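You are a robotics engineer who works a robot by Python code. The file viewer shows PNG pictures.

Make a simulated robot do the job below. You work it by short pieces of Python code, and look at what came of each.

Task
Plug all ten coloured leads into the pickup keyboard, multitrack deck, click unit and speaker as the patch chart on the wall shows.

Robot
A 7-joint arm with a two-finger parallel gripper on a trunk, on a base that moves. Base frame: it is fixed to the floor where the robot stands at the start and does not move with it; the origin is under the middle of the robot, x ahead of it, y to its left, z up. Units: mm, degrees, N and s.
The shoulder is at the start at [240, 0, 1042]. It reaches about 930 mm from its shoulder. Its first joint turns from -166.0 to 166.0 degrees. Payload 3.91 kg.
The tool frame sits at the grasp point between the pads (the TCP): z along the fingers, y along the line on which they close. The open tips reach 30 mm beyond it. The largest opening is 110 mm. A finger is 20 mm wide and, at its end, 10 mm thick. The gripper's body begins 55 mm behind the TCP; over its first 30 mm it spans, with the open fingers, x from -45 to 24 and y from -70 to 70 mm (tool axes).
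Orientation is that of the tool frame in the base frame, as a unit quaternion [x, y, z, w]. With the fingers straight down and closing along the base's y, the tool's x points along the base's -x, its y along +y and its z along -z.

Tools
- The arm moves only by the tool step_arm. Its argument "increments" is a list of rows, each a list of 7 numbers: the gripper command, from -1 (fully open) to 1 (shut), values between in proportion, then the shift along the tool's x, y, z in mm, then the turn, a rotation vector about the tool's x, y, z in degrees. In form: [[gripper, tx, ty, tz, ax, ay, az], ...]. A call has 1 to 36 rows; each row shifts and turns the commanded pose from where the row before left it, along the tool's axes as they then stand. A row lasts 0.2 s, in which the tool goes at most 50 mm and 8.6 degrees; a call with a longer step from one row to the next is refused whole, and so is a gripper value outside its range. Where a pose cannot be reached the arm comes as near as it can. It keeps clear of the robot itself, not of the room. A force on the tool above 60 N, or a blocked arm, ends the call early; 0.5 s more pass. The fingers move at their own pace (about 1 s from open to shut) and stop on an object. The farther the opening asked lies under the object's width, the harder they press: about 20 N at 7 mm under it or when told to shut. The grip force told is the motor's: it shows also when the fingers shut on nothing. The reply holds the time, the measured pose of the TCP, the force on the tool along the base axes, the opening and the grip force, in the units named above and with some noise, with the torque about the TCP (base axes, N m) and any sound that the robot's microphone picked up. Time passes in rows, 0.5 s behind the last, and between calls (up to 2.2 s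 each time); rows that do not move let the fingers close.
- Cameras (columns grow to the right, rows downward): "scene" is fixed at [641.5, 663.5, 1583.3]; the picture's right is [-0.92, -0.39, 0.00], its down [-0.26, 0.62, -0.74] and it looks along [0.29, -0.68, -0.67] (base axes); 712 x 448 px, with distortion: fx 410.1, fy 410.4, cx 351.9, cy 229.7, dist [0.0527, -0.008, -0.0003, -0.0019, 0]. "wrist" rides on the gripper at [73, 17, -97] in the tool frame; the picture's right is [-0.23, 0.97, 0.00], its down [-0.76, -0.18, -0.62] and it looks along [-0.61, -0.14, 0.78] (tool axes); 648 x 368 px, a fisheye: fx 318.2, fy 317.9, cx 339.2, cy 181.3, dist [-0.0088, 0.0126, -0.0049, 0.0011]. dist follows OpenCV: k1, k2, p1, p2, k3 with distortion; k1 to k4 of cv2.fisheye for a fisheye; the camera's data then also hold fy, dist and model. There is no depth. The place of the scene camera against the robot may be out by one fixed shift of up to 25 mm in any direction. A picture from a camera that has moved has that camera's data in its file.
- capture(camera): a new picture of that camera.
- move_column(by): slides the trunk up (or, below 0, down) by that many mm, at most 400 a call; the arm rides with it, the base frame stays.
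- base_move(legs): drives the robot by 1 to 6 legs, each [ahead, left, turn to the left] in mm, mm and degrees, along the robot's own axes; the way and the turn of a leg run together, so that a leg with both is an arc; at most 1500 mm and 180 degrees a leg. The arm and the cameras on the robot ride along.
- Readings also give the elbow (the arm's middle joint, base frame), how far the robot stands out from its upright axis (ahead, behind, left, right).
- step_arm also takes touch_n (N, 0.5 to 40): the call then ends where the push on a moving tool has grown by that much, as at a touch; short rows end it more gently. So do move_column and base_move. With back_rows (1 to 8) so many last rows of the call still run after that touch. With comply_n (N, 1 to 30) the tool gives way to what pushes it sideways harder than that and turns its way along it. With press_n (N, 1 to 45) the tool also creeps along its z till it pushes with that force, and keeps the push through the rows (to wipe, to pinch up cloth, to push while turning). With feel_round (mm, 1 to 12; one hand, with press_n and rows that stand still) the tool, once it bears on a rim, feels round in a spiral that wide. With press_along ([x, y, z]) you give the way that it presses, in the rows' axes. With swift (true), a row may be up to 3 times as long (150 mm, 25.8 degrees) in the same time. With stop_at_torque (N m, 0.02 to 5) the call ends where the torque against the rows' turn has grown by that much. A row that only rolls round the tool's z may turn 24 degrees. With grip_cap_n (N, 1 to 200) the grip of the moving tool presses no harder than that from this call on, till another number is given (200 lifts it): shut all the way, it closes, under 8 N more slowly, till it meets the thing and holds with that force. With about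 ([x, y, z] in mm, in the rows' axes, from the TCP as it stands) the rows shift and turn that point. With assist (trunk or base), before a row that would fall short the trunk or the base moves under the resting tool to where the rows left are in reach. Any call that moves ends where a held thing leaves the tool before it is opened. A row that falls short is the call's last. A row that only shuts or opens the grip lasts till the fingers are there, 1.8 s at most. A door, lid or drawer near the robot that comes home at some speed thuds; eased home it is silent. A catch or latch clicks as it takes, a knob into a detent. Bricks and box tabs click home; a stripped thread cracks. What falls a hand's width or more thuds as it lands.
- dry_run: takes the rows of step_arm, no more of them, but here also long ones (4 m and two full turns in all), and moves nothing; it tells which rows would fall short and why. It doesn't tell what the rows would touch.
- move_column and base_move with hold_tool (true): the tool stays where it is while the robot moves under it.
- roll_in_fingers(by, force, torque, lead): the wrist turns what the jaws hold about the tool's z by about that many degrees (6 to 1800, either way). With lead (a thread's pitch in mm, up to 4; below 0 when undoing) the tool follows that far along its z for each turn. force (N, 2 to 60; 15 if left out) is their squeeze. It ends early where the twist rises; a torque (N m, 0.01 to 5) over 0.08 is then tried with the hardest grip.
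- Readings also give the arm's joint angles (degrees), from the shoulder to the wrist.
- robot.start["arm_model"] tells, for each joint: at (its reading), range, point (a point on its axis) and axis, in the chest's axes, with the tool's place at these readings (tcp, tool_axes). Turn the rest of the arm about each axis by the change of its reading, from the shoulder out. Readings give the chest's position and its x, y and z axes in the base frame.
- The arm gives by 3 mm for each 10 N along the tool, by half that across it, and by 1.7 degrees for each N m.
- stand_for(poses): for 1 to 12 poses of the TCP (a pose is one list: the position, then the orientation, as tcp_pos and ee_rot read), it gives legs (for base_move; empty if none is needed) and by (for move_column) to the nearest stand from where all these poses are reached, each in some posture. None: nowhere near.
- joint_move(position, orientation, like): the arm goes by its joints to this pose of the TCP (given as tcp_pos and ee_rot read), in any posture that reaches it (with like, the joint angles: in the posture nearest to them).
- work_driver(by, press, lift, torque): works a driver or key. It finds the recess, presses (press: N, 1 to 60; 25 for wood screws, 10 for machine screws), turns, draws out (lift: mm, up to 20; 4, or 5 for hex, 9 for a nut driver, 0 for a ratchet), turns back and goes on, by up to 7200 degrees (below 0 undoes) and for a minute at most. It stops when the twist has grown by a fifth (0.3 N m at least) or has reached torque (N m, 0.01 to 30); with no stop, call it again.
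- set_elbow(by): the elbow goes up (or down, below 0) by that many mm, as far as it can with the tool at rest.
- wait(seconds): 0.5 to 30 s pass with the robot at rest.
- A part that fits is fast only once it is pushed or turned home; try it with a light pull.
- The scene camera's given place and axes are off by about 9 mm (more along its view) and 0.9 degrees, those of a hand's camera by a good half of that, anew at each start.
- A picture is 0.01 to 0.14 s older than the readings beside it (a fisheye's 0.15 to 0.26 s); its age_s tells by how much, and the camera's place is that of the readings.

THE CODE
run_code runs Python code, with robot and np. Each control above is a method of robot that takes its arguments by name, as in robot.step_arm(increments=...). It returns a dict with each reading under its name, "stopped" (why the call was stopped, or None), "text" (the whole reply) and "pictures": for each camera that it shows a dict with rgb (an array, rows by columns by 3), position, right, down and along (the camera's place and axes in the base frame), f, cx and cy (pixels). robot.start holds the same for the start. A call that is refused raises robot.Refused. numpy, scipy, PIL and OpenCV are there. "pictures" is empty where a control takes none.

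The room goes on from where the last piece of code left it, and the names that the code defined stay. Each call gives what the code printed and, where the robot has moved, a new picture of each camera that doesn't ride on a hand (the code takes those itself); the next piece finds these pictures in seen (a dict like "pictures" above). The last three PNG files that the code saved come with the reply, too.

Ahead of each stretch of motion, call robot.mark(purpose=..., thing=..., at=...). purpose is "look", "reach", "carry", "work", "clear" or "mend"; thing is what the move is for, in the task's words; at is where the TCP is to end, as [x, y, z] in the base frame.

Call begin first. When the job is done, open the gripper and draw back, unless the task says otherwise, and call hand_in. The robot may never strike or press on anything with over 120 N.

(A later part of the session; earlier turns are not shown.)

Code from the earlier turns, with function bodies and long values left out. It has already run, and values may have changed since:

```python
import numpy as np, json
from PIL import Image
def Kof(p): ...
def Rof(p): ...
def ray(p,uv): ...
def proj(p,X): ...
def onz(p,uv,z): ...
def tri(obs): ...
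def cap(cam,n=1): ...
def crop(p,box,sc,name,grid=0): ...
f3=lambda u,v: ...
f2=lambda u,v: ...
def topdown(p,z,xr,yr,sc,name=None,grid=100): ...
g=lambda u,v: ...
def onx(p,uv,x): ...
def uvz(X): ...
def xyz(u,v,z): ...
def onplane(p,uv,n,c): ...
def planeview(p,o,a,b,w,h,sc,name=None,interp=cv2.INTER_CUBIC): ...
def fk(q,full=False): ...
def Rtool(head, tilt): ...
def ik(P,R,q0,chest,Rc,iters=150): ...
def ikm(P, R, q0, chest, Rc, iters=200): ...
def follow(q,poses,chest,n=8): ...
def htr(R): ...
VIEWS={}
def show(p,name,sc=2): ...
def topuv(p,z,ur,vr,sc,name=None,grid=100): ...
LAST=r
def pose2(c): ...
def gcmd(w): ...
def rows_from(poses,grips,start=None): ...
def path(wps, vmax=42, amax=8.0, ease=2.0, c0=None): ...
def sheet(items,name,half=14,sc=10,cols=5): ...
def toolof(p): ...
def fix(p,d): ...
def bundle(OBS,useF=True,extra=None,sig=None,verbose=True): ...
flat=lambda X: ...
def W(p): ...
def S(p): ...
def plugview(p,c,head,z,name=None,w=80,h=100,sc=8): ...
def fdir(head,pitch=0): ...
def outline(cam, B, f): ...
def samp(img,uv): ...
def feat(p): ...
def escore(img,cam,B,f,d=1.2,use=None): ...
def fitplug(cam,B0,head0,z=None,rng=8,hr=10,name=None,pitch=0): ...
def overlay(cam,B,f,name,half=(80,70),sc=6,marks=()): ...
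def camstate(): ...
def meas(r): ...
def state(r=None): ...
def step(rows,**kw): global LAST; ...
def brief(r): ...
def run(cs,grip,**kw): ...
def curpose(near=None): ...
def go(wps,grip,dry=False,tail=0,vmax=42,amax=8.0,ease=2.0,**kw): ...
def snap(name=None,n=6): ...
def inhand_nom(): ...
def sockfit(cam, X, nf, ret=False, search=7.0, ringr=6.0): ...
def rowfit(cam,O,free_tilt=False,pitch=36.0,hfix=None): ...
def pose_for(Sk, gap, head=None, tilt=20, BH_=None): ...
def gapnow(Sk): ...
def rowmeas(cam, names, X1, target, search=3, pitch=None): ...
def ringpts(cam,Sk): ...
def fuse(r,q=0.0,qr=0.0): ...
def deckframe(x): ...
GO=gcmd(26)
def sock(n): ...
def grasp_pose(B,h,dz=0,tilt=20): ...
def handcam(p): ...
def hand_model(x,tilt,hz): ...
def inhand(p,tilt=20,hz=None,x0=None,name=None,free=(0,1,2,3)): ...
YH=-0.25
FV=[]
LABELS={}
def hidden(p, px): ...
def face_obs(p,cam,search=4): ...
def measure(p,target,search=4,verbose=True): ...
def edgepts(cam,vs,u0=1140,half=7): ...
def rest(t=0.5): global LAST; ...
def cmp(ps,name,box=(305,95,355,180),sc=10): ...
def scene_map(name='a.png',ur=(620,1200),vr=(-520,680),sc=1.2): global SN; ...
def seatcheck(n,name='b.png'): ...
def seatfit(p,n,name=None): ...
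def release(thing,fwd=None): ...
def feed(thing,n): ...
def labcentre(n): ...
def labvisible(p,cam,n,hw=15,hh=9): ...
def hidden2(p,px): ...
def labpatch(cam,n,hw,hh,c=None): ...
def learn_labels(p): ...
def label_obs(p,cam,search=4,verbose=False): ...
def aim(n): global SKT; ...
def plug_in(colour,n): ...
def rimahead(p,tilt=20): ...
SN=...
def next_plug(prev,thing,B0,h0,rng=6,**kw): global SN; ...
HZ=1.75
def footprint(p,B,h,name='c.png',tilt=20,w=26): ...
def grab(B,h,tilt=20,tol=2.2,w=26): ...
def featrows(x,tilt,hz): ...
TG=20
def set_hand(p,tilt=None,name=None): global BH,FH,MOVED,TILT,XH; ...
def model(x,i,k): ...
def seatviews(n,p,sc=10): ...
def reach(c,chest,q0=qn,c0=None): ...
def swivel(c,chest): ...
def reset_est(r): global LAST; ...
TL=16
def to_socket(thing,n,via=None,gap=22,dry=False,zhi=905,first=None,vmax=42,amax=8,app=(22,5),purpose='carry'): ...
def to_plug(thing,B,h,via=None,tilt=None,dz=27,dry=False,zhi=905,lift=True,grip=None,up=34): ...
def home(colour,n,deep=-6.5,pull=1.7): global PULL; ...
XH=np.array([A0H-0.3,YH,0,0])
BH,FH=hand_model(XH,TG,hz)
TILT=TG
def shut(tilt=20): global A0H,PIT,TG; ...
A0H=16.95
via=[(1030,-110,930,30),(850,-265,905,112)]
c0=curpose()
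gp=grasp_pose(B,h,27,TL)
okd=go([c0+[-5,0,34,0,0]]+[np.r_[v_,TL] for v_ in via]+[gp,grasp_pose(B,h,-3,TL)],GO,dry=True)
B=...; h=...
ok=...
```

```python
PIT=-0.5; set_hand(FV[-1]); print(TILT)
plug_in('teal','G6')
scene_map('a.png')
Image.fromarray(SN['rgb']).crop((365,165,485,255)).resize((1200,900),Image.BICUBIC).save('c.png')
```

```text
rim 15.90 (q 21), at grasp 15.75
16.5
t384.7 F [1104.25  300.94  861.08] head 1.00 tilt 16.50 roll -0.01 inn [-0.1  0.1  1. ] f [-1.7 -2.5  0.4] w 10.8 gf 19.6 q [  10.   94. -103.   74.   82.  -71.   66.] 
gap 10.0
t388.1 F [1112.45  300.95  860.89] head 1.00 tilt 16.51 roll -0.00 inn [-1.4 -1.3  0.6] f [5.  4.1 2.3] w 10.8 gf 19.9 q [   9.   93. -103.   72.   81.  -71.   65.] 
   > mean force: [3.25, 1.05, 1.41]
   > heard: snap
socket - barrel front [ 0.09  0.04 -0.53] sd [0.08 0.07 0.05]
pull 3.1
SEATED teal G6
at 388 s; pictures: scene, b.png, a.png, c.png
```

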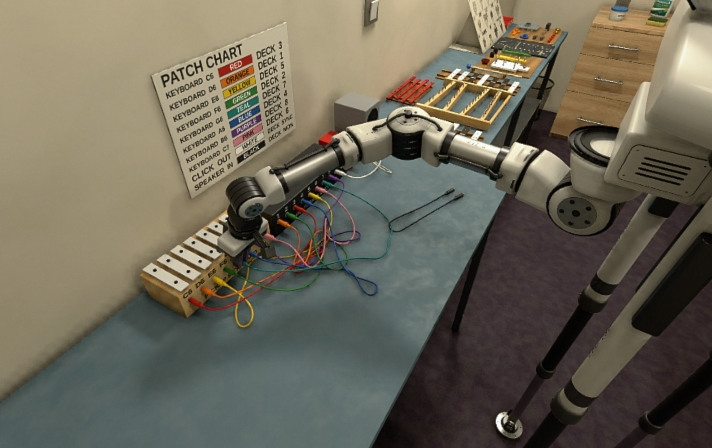

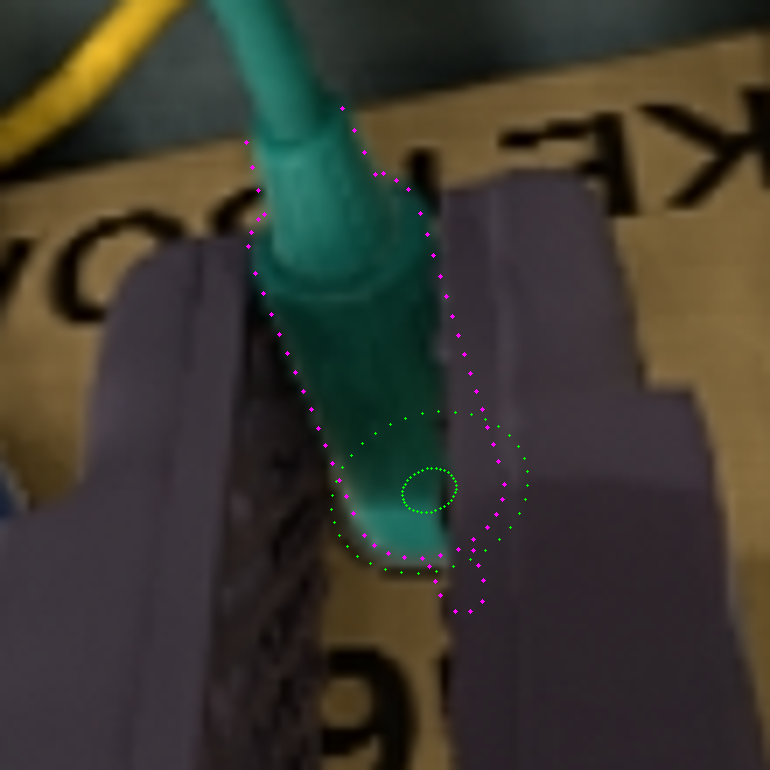

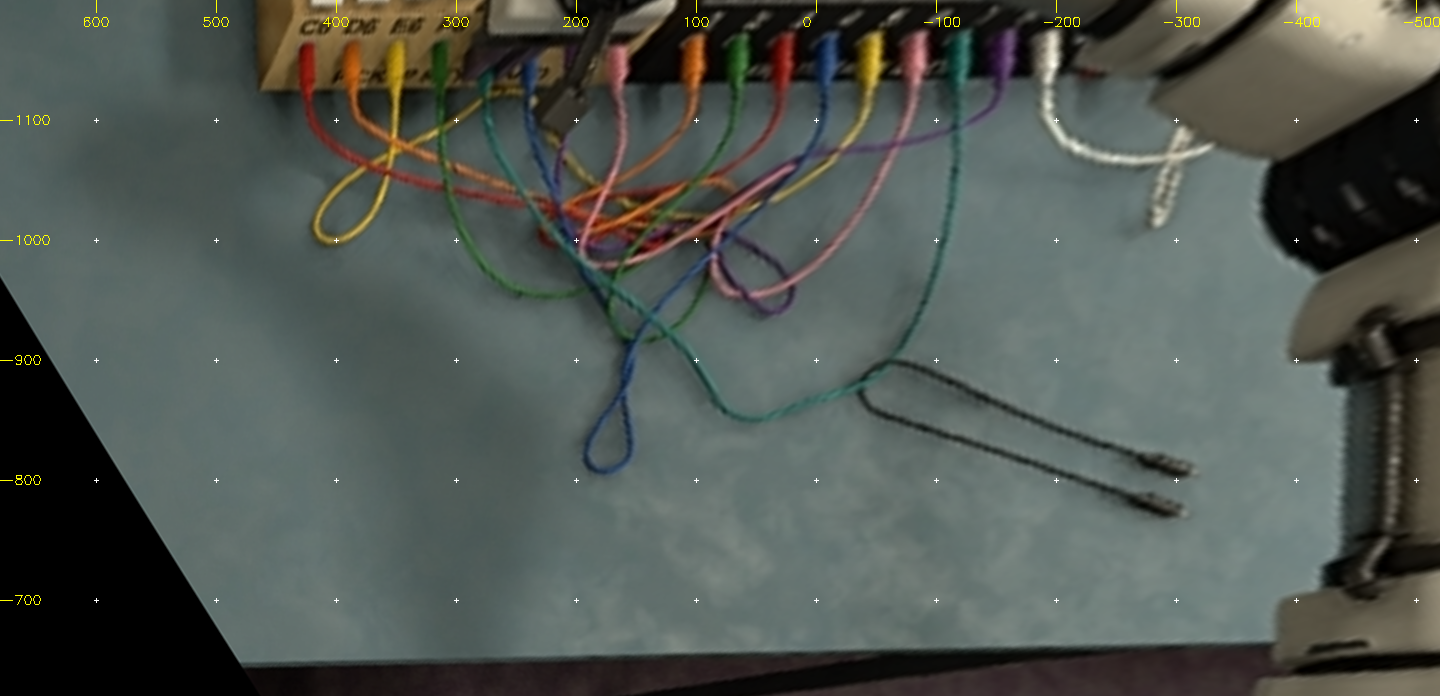

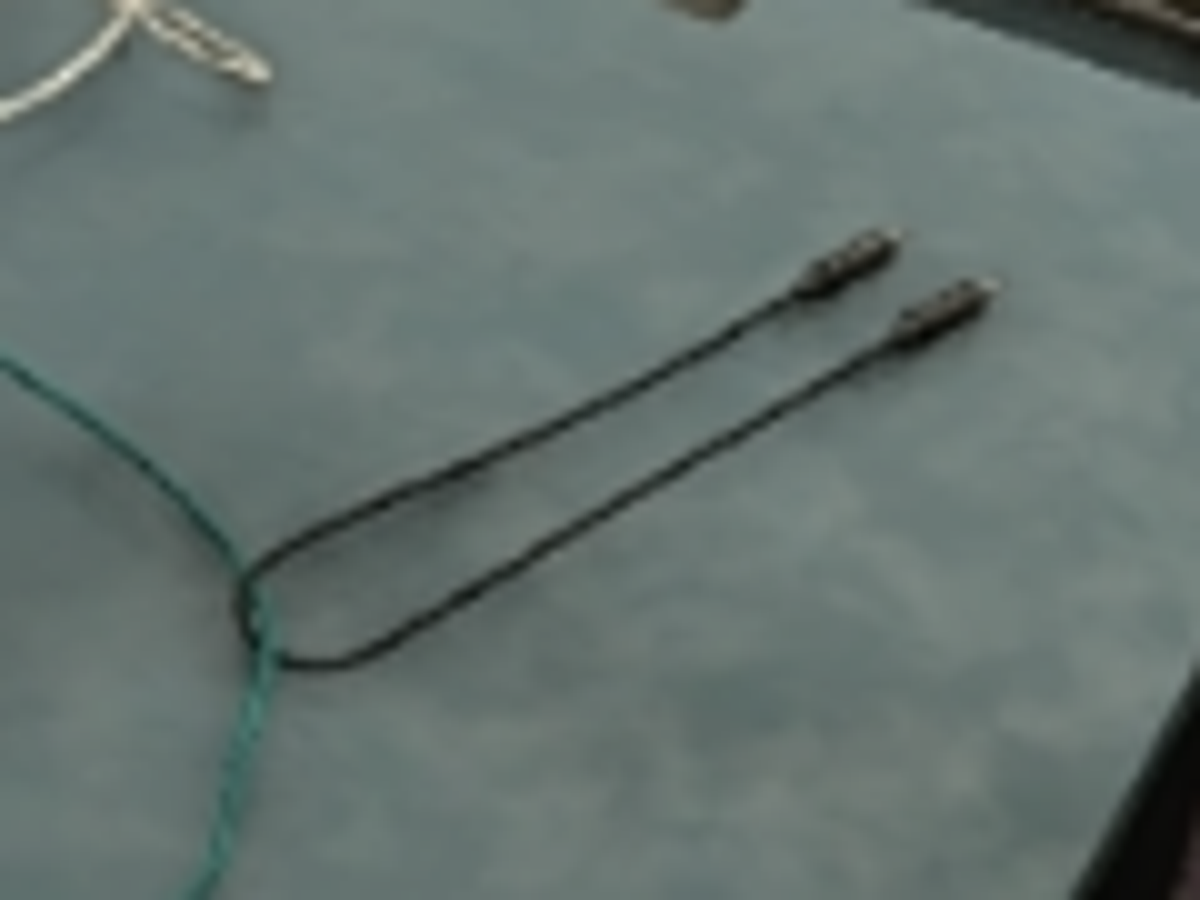

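```python
B,h=fitplug(SN,(809,-308),-107,rng=8,name='a.png')
B2,h2=fitplug(SN,(775,-300),-107,rng=8,name='b.png')
via=[(1030,240,935,-8),(880,-170,925,-75)]
c0=curpose(); gp=grasp_pose(B,h,27,TL)
okd=go([c0+[-5,0,34,0,0]]+[np.r_[v_,TL] for v_ in via]+[gp,grasp_pose(B,h,-3,TL)],GO,dry=True)
print(sock('IN'),sock('MON'),sock('OUT'))
print(list(LABELS.keys()))
```

```text
plug front [ 806.75 -302.77  826.6 ] head -108.0 score 5.49
plug front [ 774.01 -293.88  826.6 ] head -106.9 score 5.40
21 rows; dry: every row is in reach
[1142.55 -371.72  864.2 ] [1139.2  -179.45  864.2 ] [1140.64 -261.84  864.2 ]
['d1', 'd2', 'd3', 'd4', 'd7', 'd8', 'SYNC', 'MON', 'd5', 'd6', 'OUT', 'IN', 'C6', 'D6', 'G6', 'A6', 'B6', 'C7', 'F6', 'E6']
at 388 s; pictures: scene, a.png, b.png
```

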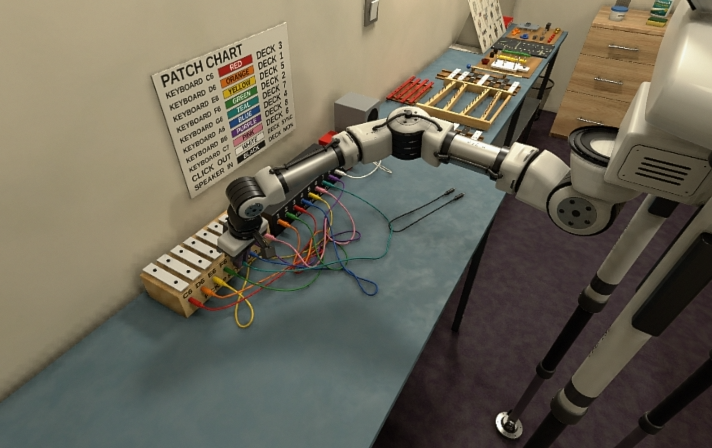

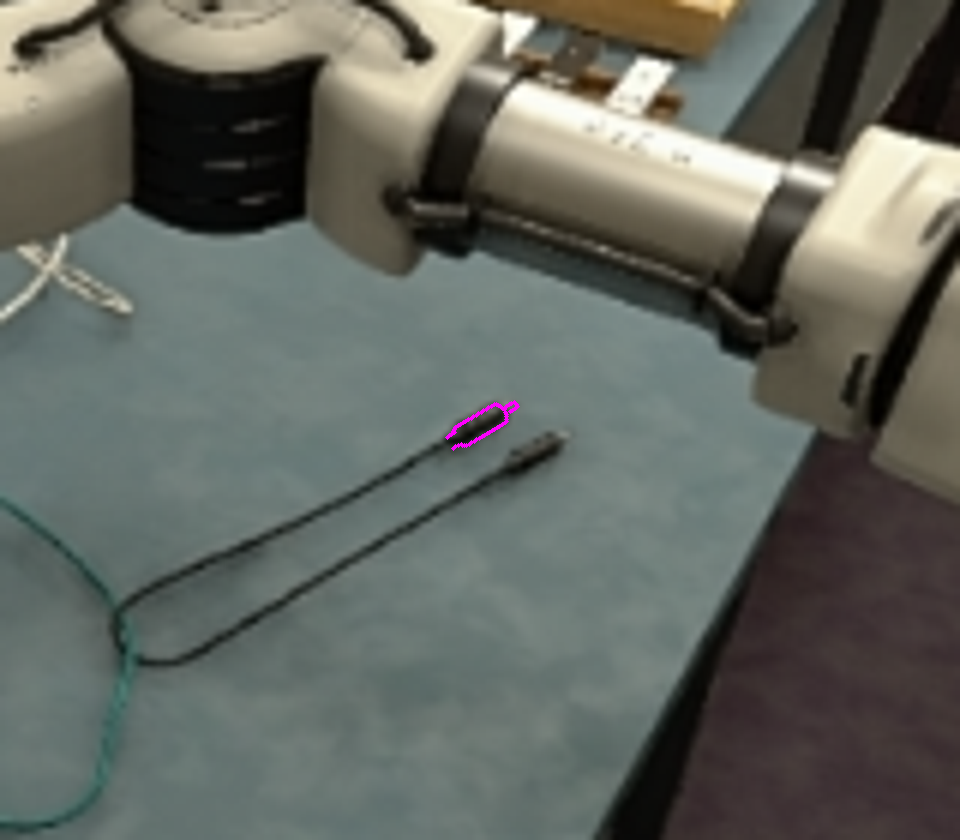

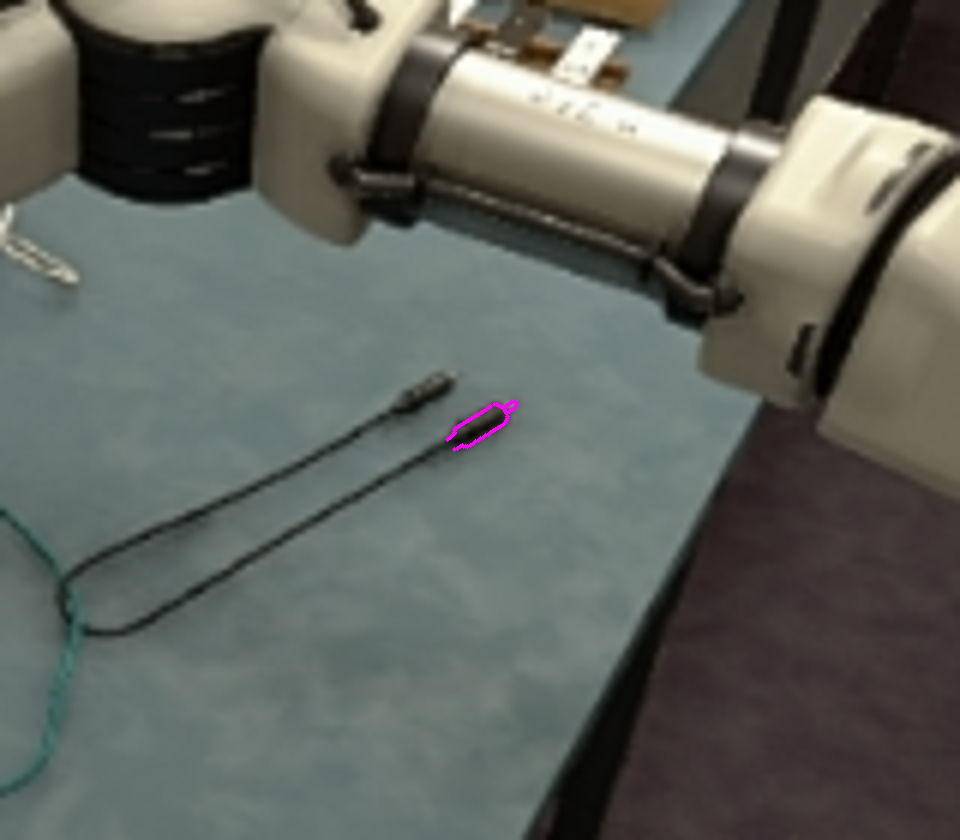

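```python
release('teal lead')
B,h=to_plug('black lead',B,h,via=via)
print(curpose())
```

```text
t388.9 F [1113.81  300.81  860.58] head 1.10 tilt 16.48 roll -0.06 inn [ 0.6 -0.5 -1.2] f [ 0.5  0.7 -0.1] w 25.7 gf 0.1 q [   9.   92. -103.   71.   82.  -71.   64.] 
20 rows; dry: every row is in reach
t393.5 F [ 812.11 -289.33  850.19] head -108.05 tilt 15.77 roll -0.11 inn [ 0.8 -1.4  0.3] f [-0.4 -0.9  0.6] w 25.7 gf 0.1 q [  91.  103. -110.  118.   82.  -78.  135.] 
   > mean force: [0.03, -0.08, 0.15]
plug front [ 809.74 -307.17  826.6 ] head -109.7 score 5.62
[ 812.11 -289.33  850.19 -108.05   15.77]
at 394 s; pictures: scene, a.png, b.png, c.png
```

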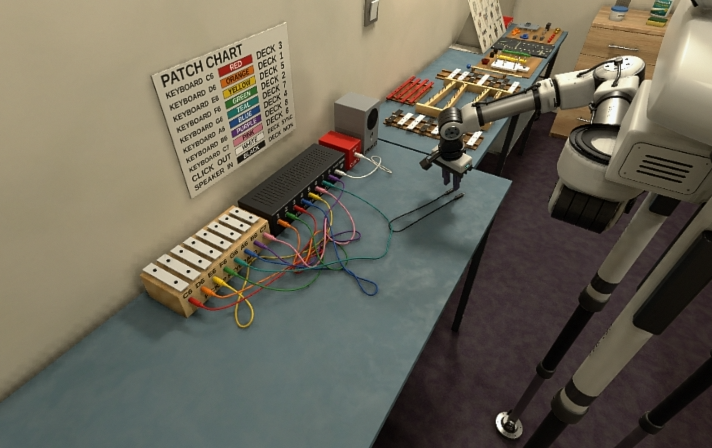

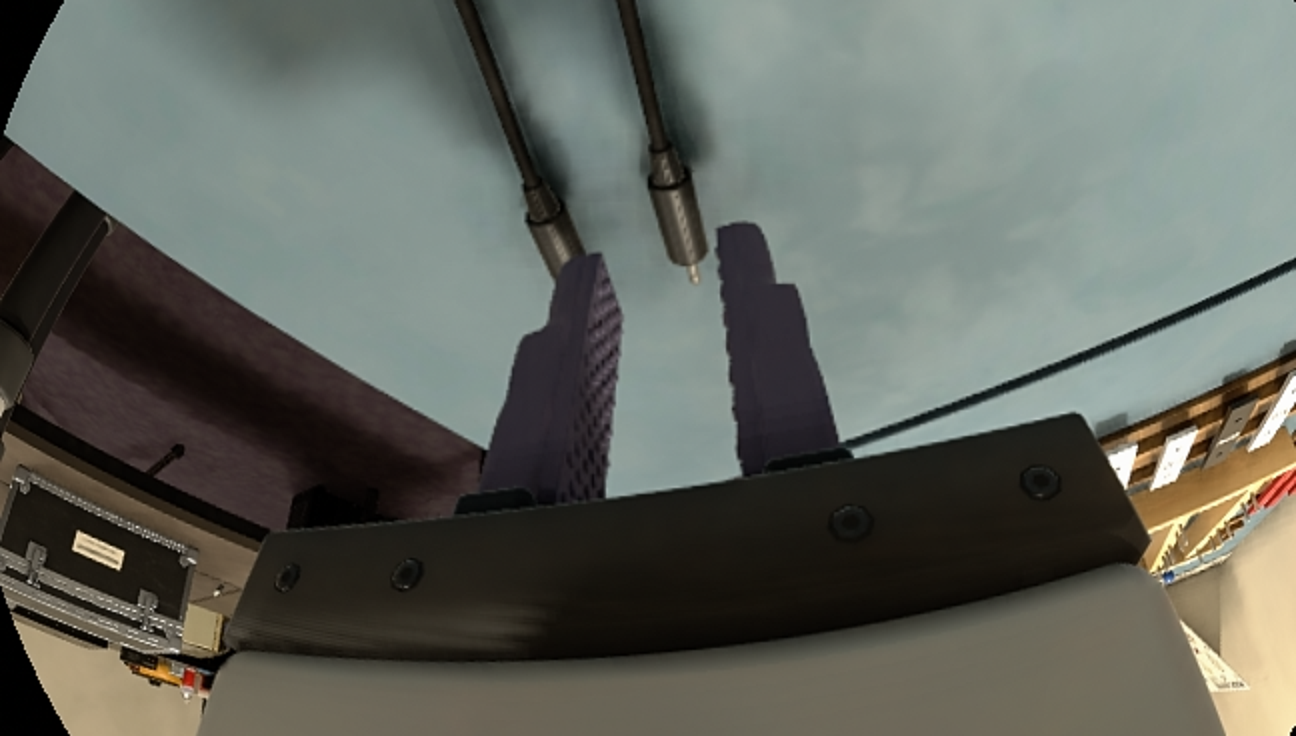

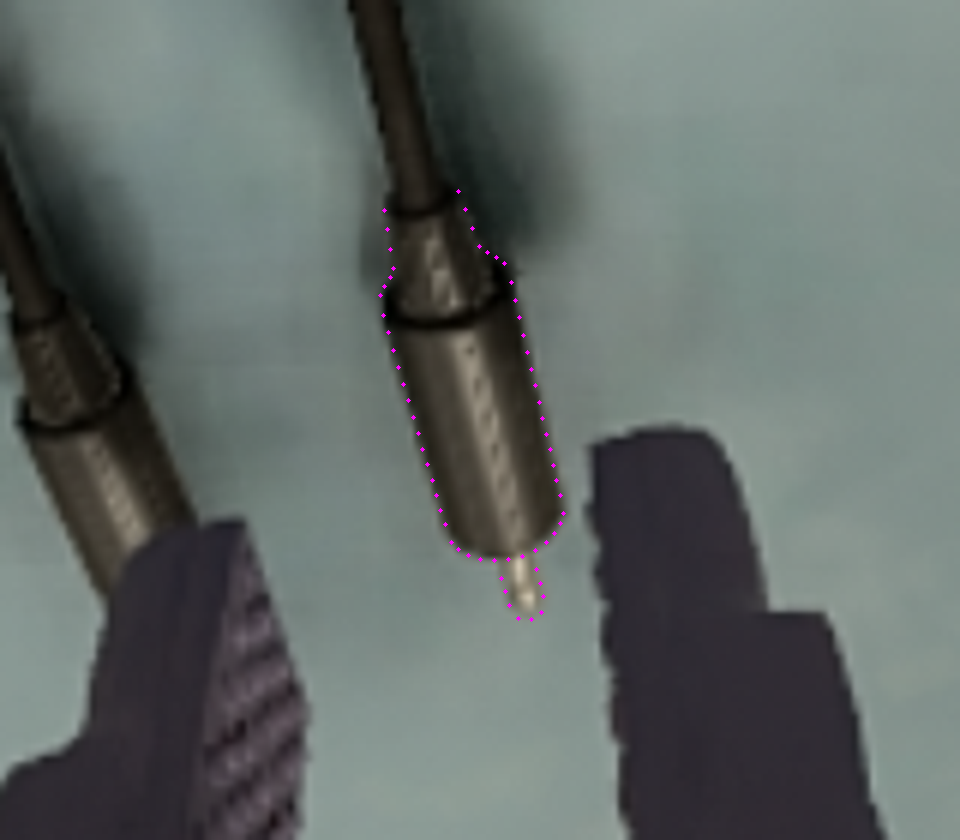

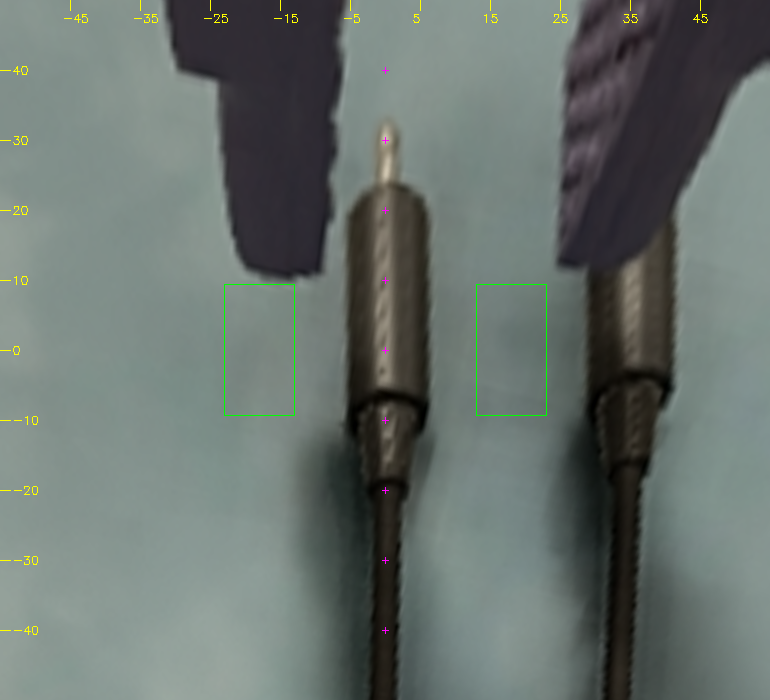

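```python
ok=grab(B,h,tilt=TL); print(ok,A0H)
cmp([FV[-7],FV[-1],VIEWS['held']],'b.png'); HK=VIEWS['held']
```

```text
t396.1 F [ 814.32 -291.78  822.93] head -109.81 tilt 16.05 roll 0.02 inn [-1.2  2.1  0. ] f [ 0.4 -0.6  0.3] w 25.7 gf 0.1 q [  90.  102. -113.  116.   79.  -76.  138.] STOP
   > stopped in row 10: the force on the tool changed by as much as was asked; the commanded pose now lies on the row's line, as far along as the tool got
t397.2 F [ 814.12 -291.43  822.99] head -109.86 tilt 16.07 roll 0.02 inn [-0.6  1.1  0.1] f [-0.5  0.2 -0.7] w 10.8 gf 20.0 q [  90.  102. -113.  116.   79.  -76.  138.] 
   > mean force: [-0.09, -0.05, -0.17]
rim 17.35 (q 34), at grasp 17.35
True 17.35000000000009
at 397 s; pictures: scene, c.png, b.png
```

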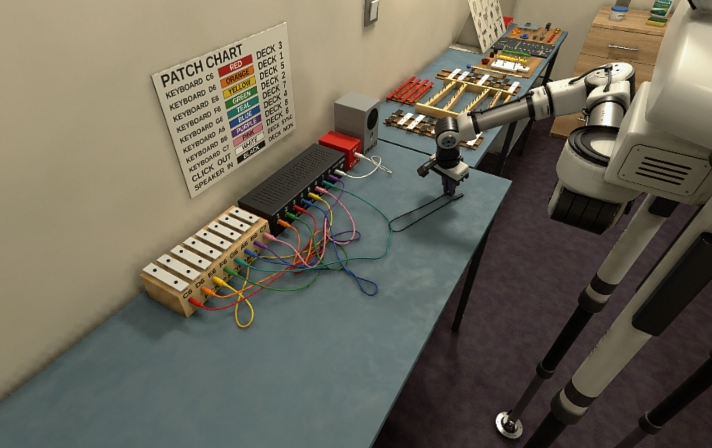

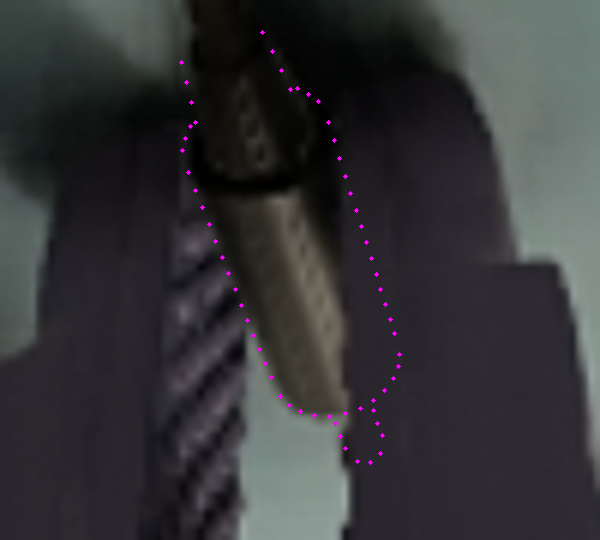

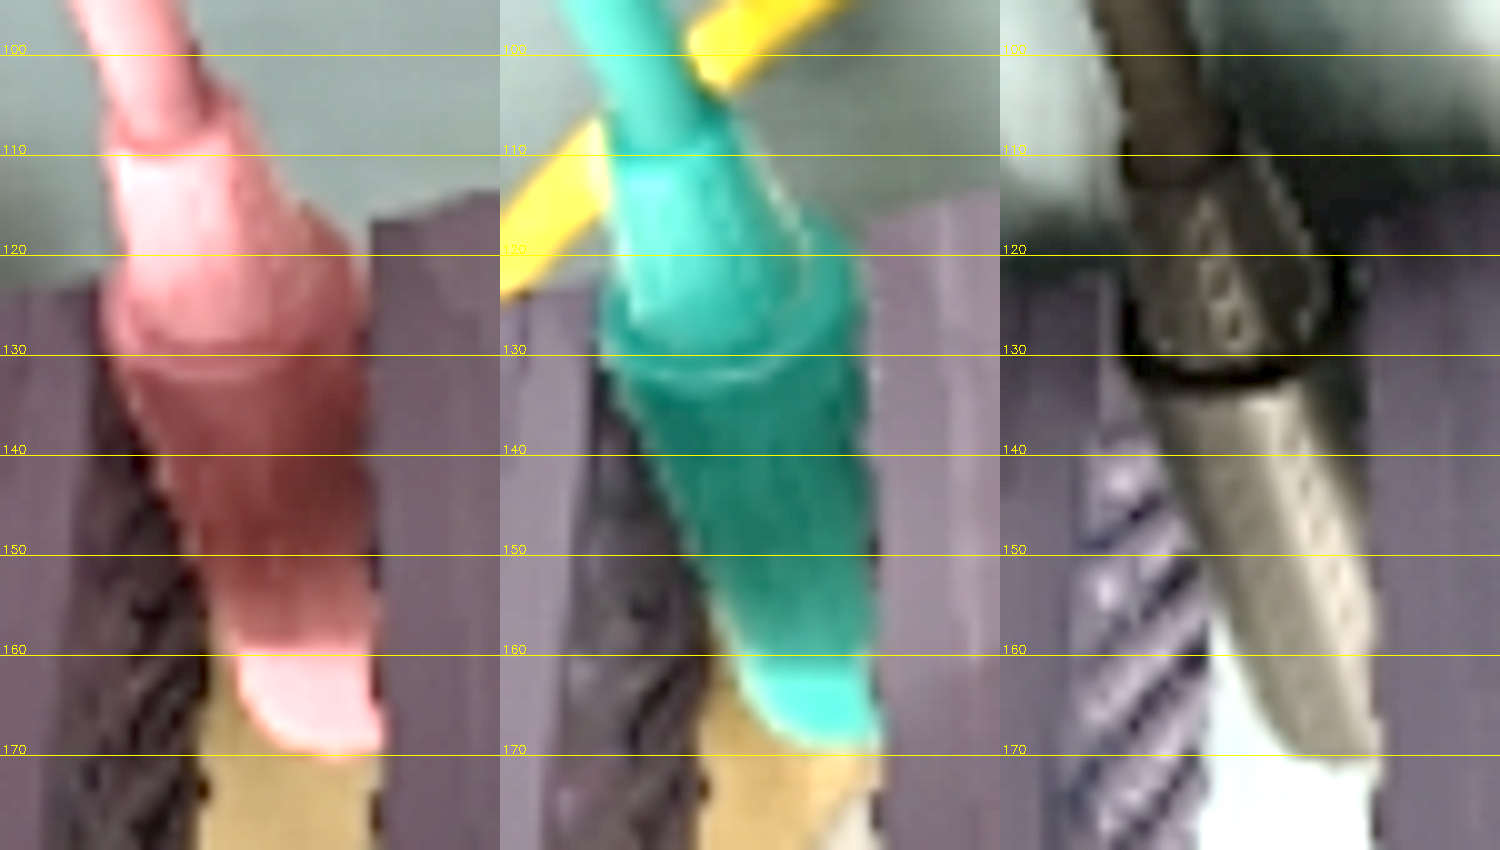

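```python
ok=to_socket('black lead','MON',via=[(868,-285,900,-68),(975,-225,925,-22),(1050,-186,918,-3)],vmax=30,amax=7.5,app=(10,13)); print(ok)
cmp([HK,FV[-1],FV[-2]],'c.png')
```

```text
20 rows; dry: every row is in reach
t402.3 F [1098.85 -178.89  861.25] head 0.86 tilt 16.01 roll -0.32 inn [-1.8  1.6 -0.7] f [-0.1  0.4 -0.5] w 10.8 gf 20.2 q [  61.   93. -102.   83.   88.  -64.   22.] 
   > mean force: [0.0, 0.0, 0.21]
rim 18.40 (q 16), at grasp 17.35
face IN:0.1 Ld7:0.9 Ld8:0.4 Ld5:0.4 Ld6:0.5 LOUT:0.5 LIN:0.4 | shift [-0.2   0.34  0.62] turn [0.09 0.01 0.  ] sd [0.08 0.07 0.04]
MON - tip [ 8.58 -0.46  0.78]
True
at 402 s; pictures: scene, a.png, b.png, c.png
```

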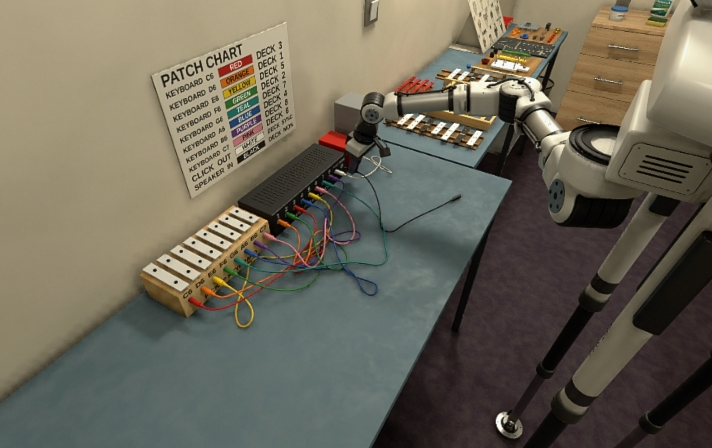

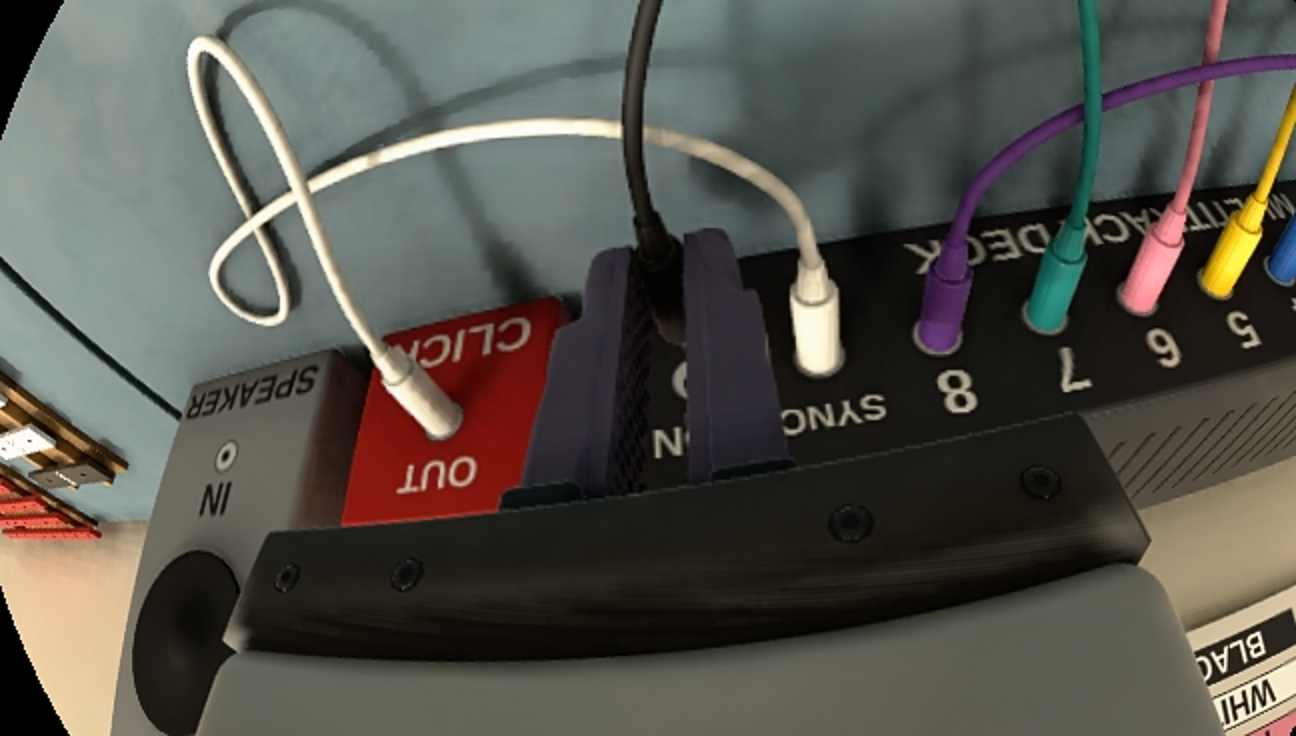

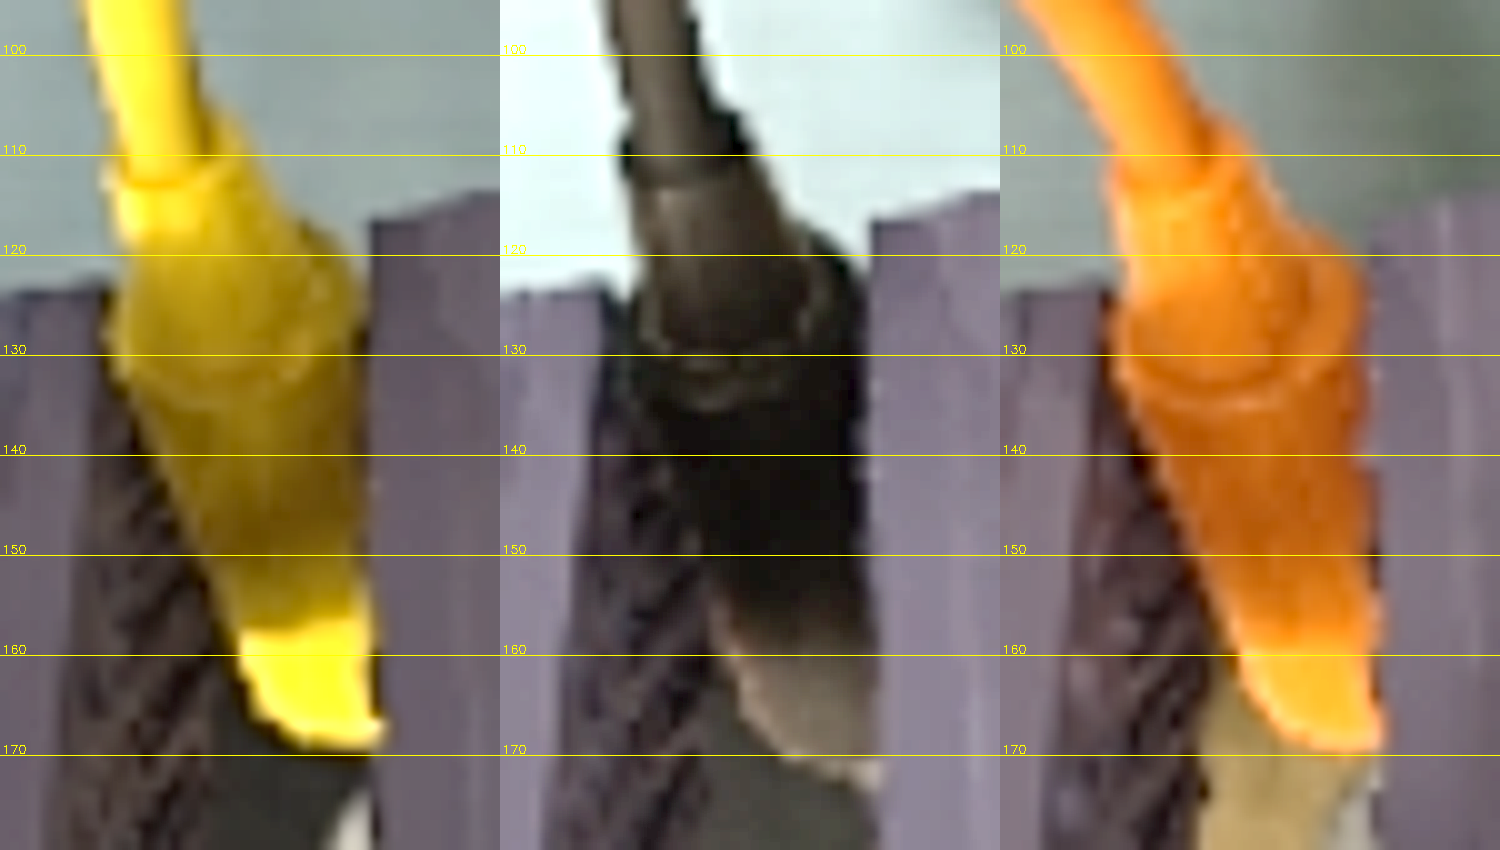

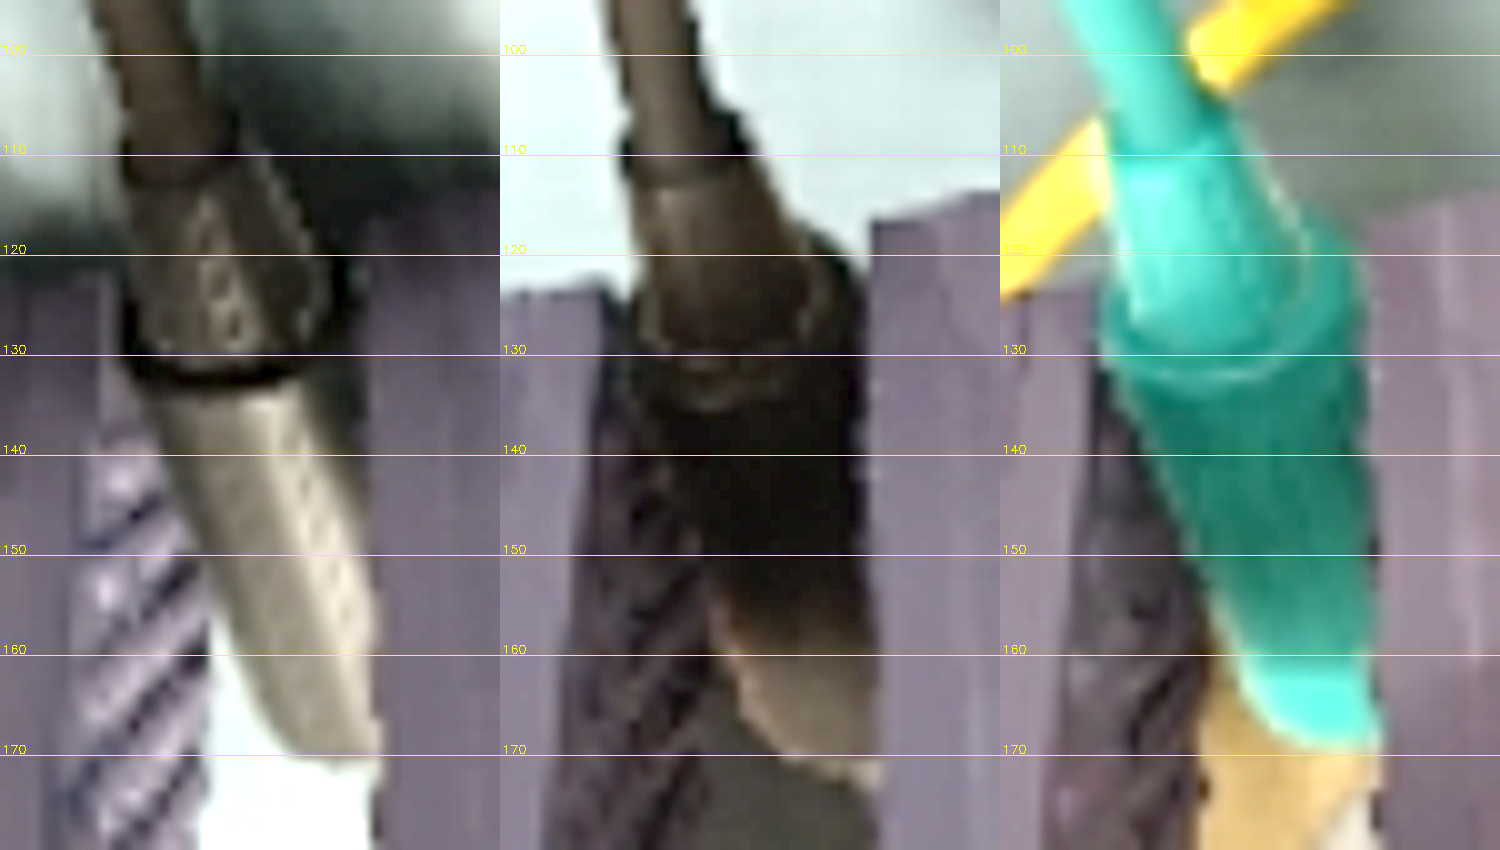

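```python
def force_hand(d):
    global BH,FH,XH,MOVED,TILT
    hz=HZ-10*(np.sin(np.radians(TG))-np.sin(np.radians(20)))
    XH=np.array([A0H+0.5*d-0.3,YH,0,0]); BH,_=hand_model(XH,TG,hz+0.35*d); _,FH=hand_model(XH+[0,0,PIT,0],TG,hz); MOVED=d; TILT=TG-PIT
PIT=0.0; force_hand(0.4)
plug_in('black','MON')
scene_map('a.png')
```

```text
t404.1 F [1111.83 -179.14  862.3 ] head 1.04 tilt 15.94 roll 0.03 inn [0.3 0.5 0.1] f [-1.5 -0.9 -1.8] w 10.8 gf 19.8 q [  59.   94. -102.   79.   92.  -64.   20.] 
gap 9.9
t407.2 F [1120.02 -179.1   862.21] head 1.01 tilt 16.01 roll 0.01 inn [-0.2  0.5 -0.3] f [ 4.2 -1.7 -1.7] w 10.8 gf 19.7 q [  58.   94. -102.   77.   91.  -64.   19.] 
   > mean force: [2.56, -2.26, -1.58]
   > heard: snap
socket - barrel front [ 0.05  0.08 -0.51] sd [0.08 0.05 0.05]
pull 2.9
SEATED black MON
at 407 s; pictures: scene, b.png, a.png
```

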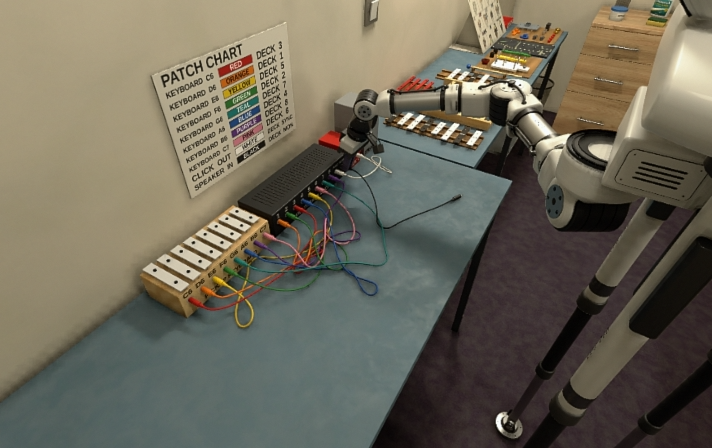

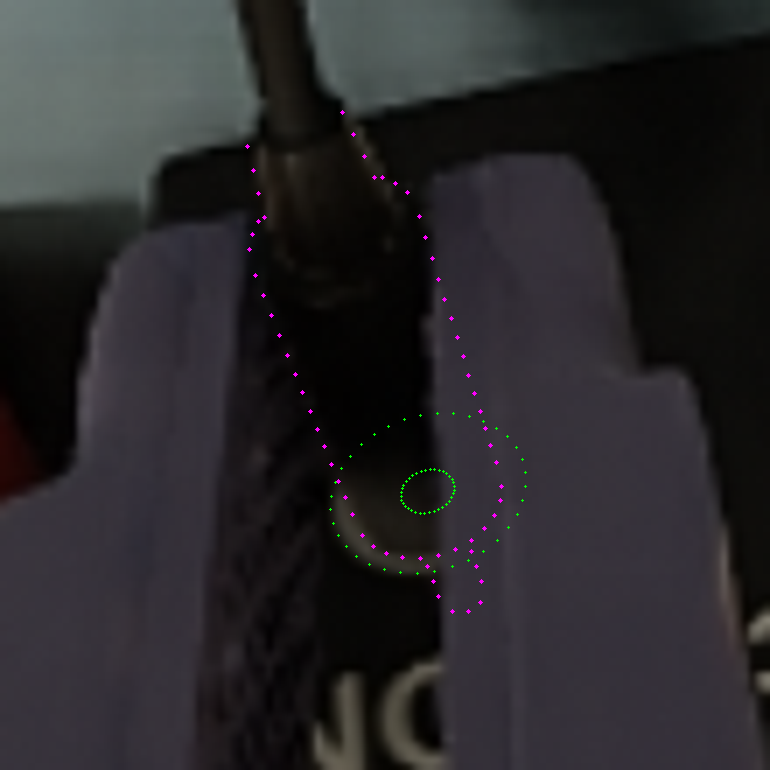

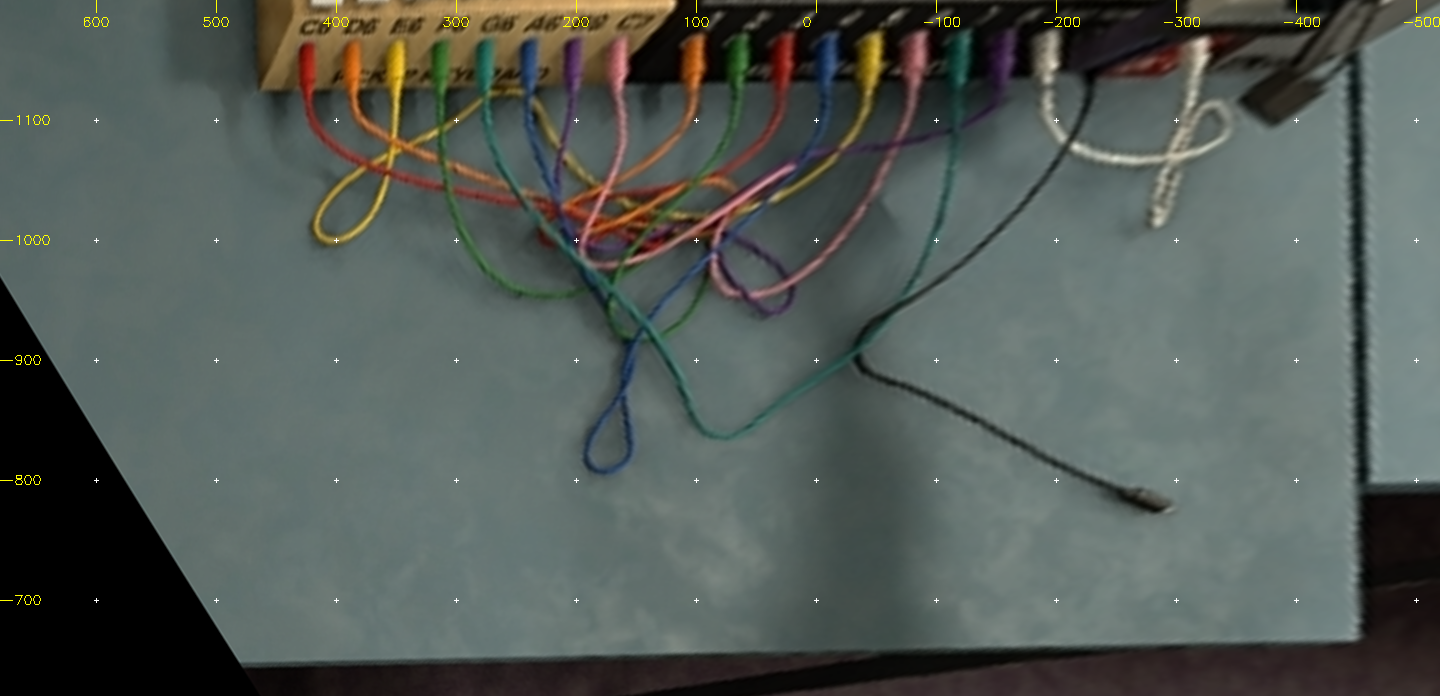

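```python
p=snap('atMON'); Image.fromarray(p['rgb']).crop((20,140,220,368)).resize((1000,1140),Image.BICUBIC).save('a.png')
B,h=fitplug(SN,(778,-290),-112,rng=8,name='b.png')
TI=24
via=[(1030,-200,925,-18),(850,-262,900,-85)]
c0=curpose(); gp=grasp_pose(B,h,27,TI)
okd=go([c0+[-5,0,34,0,0]]+[np.r_[v_,TI] for v_ in via]+[gp,grasp_pose(B,h,-3,TI)],GO,dry=True)
ch=np.array(LAST['chest position']); print(reach(grasp_pose(B,h,0,TI),ch),reach(pose_for(sock('IN'),-6,tilt=TI),ch))
```

```text
plug front [ 776.77 -284.41  826.6 ] head -111.1 score 5.56
19 rows; dry: every row is in reach
21(j6) 44(j2)
at 407 s; pictures: scene, a.png, b.png
```

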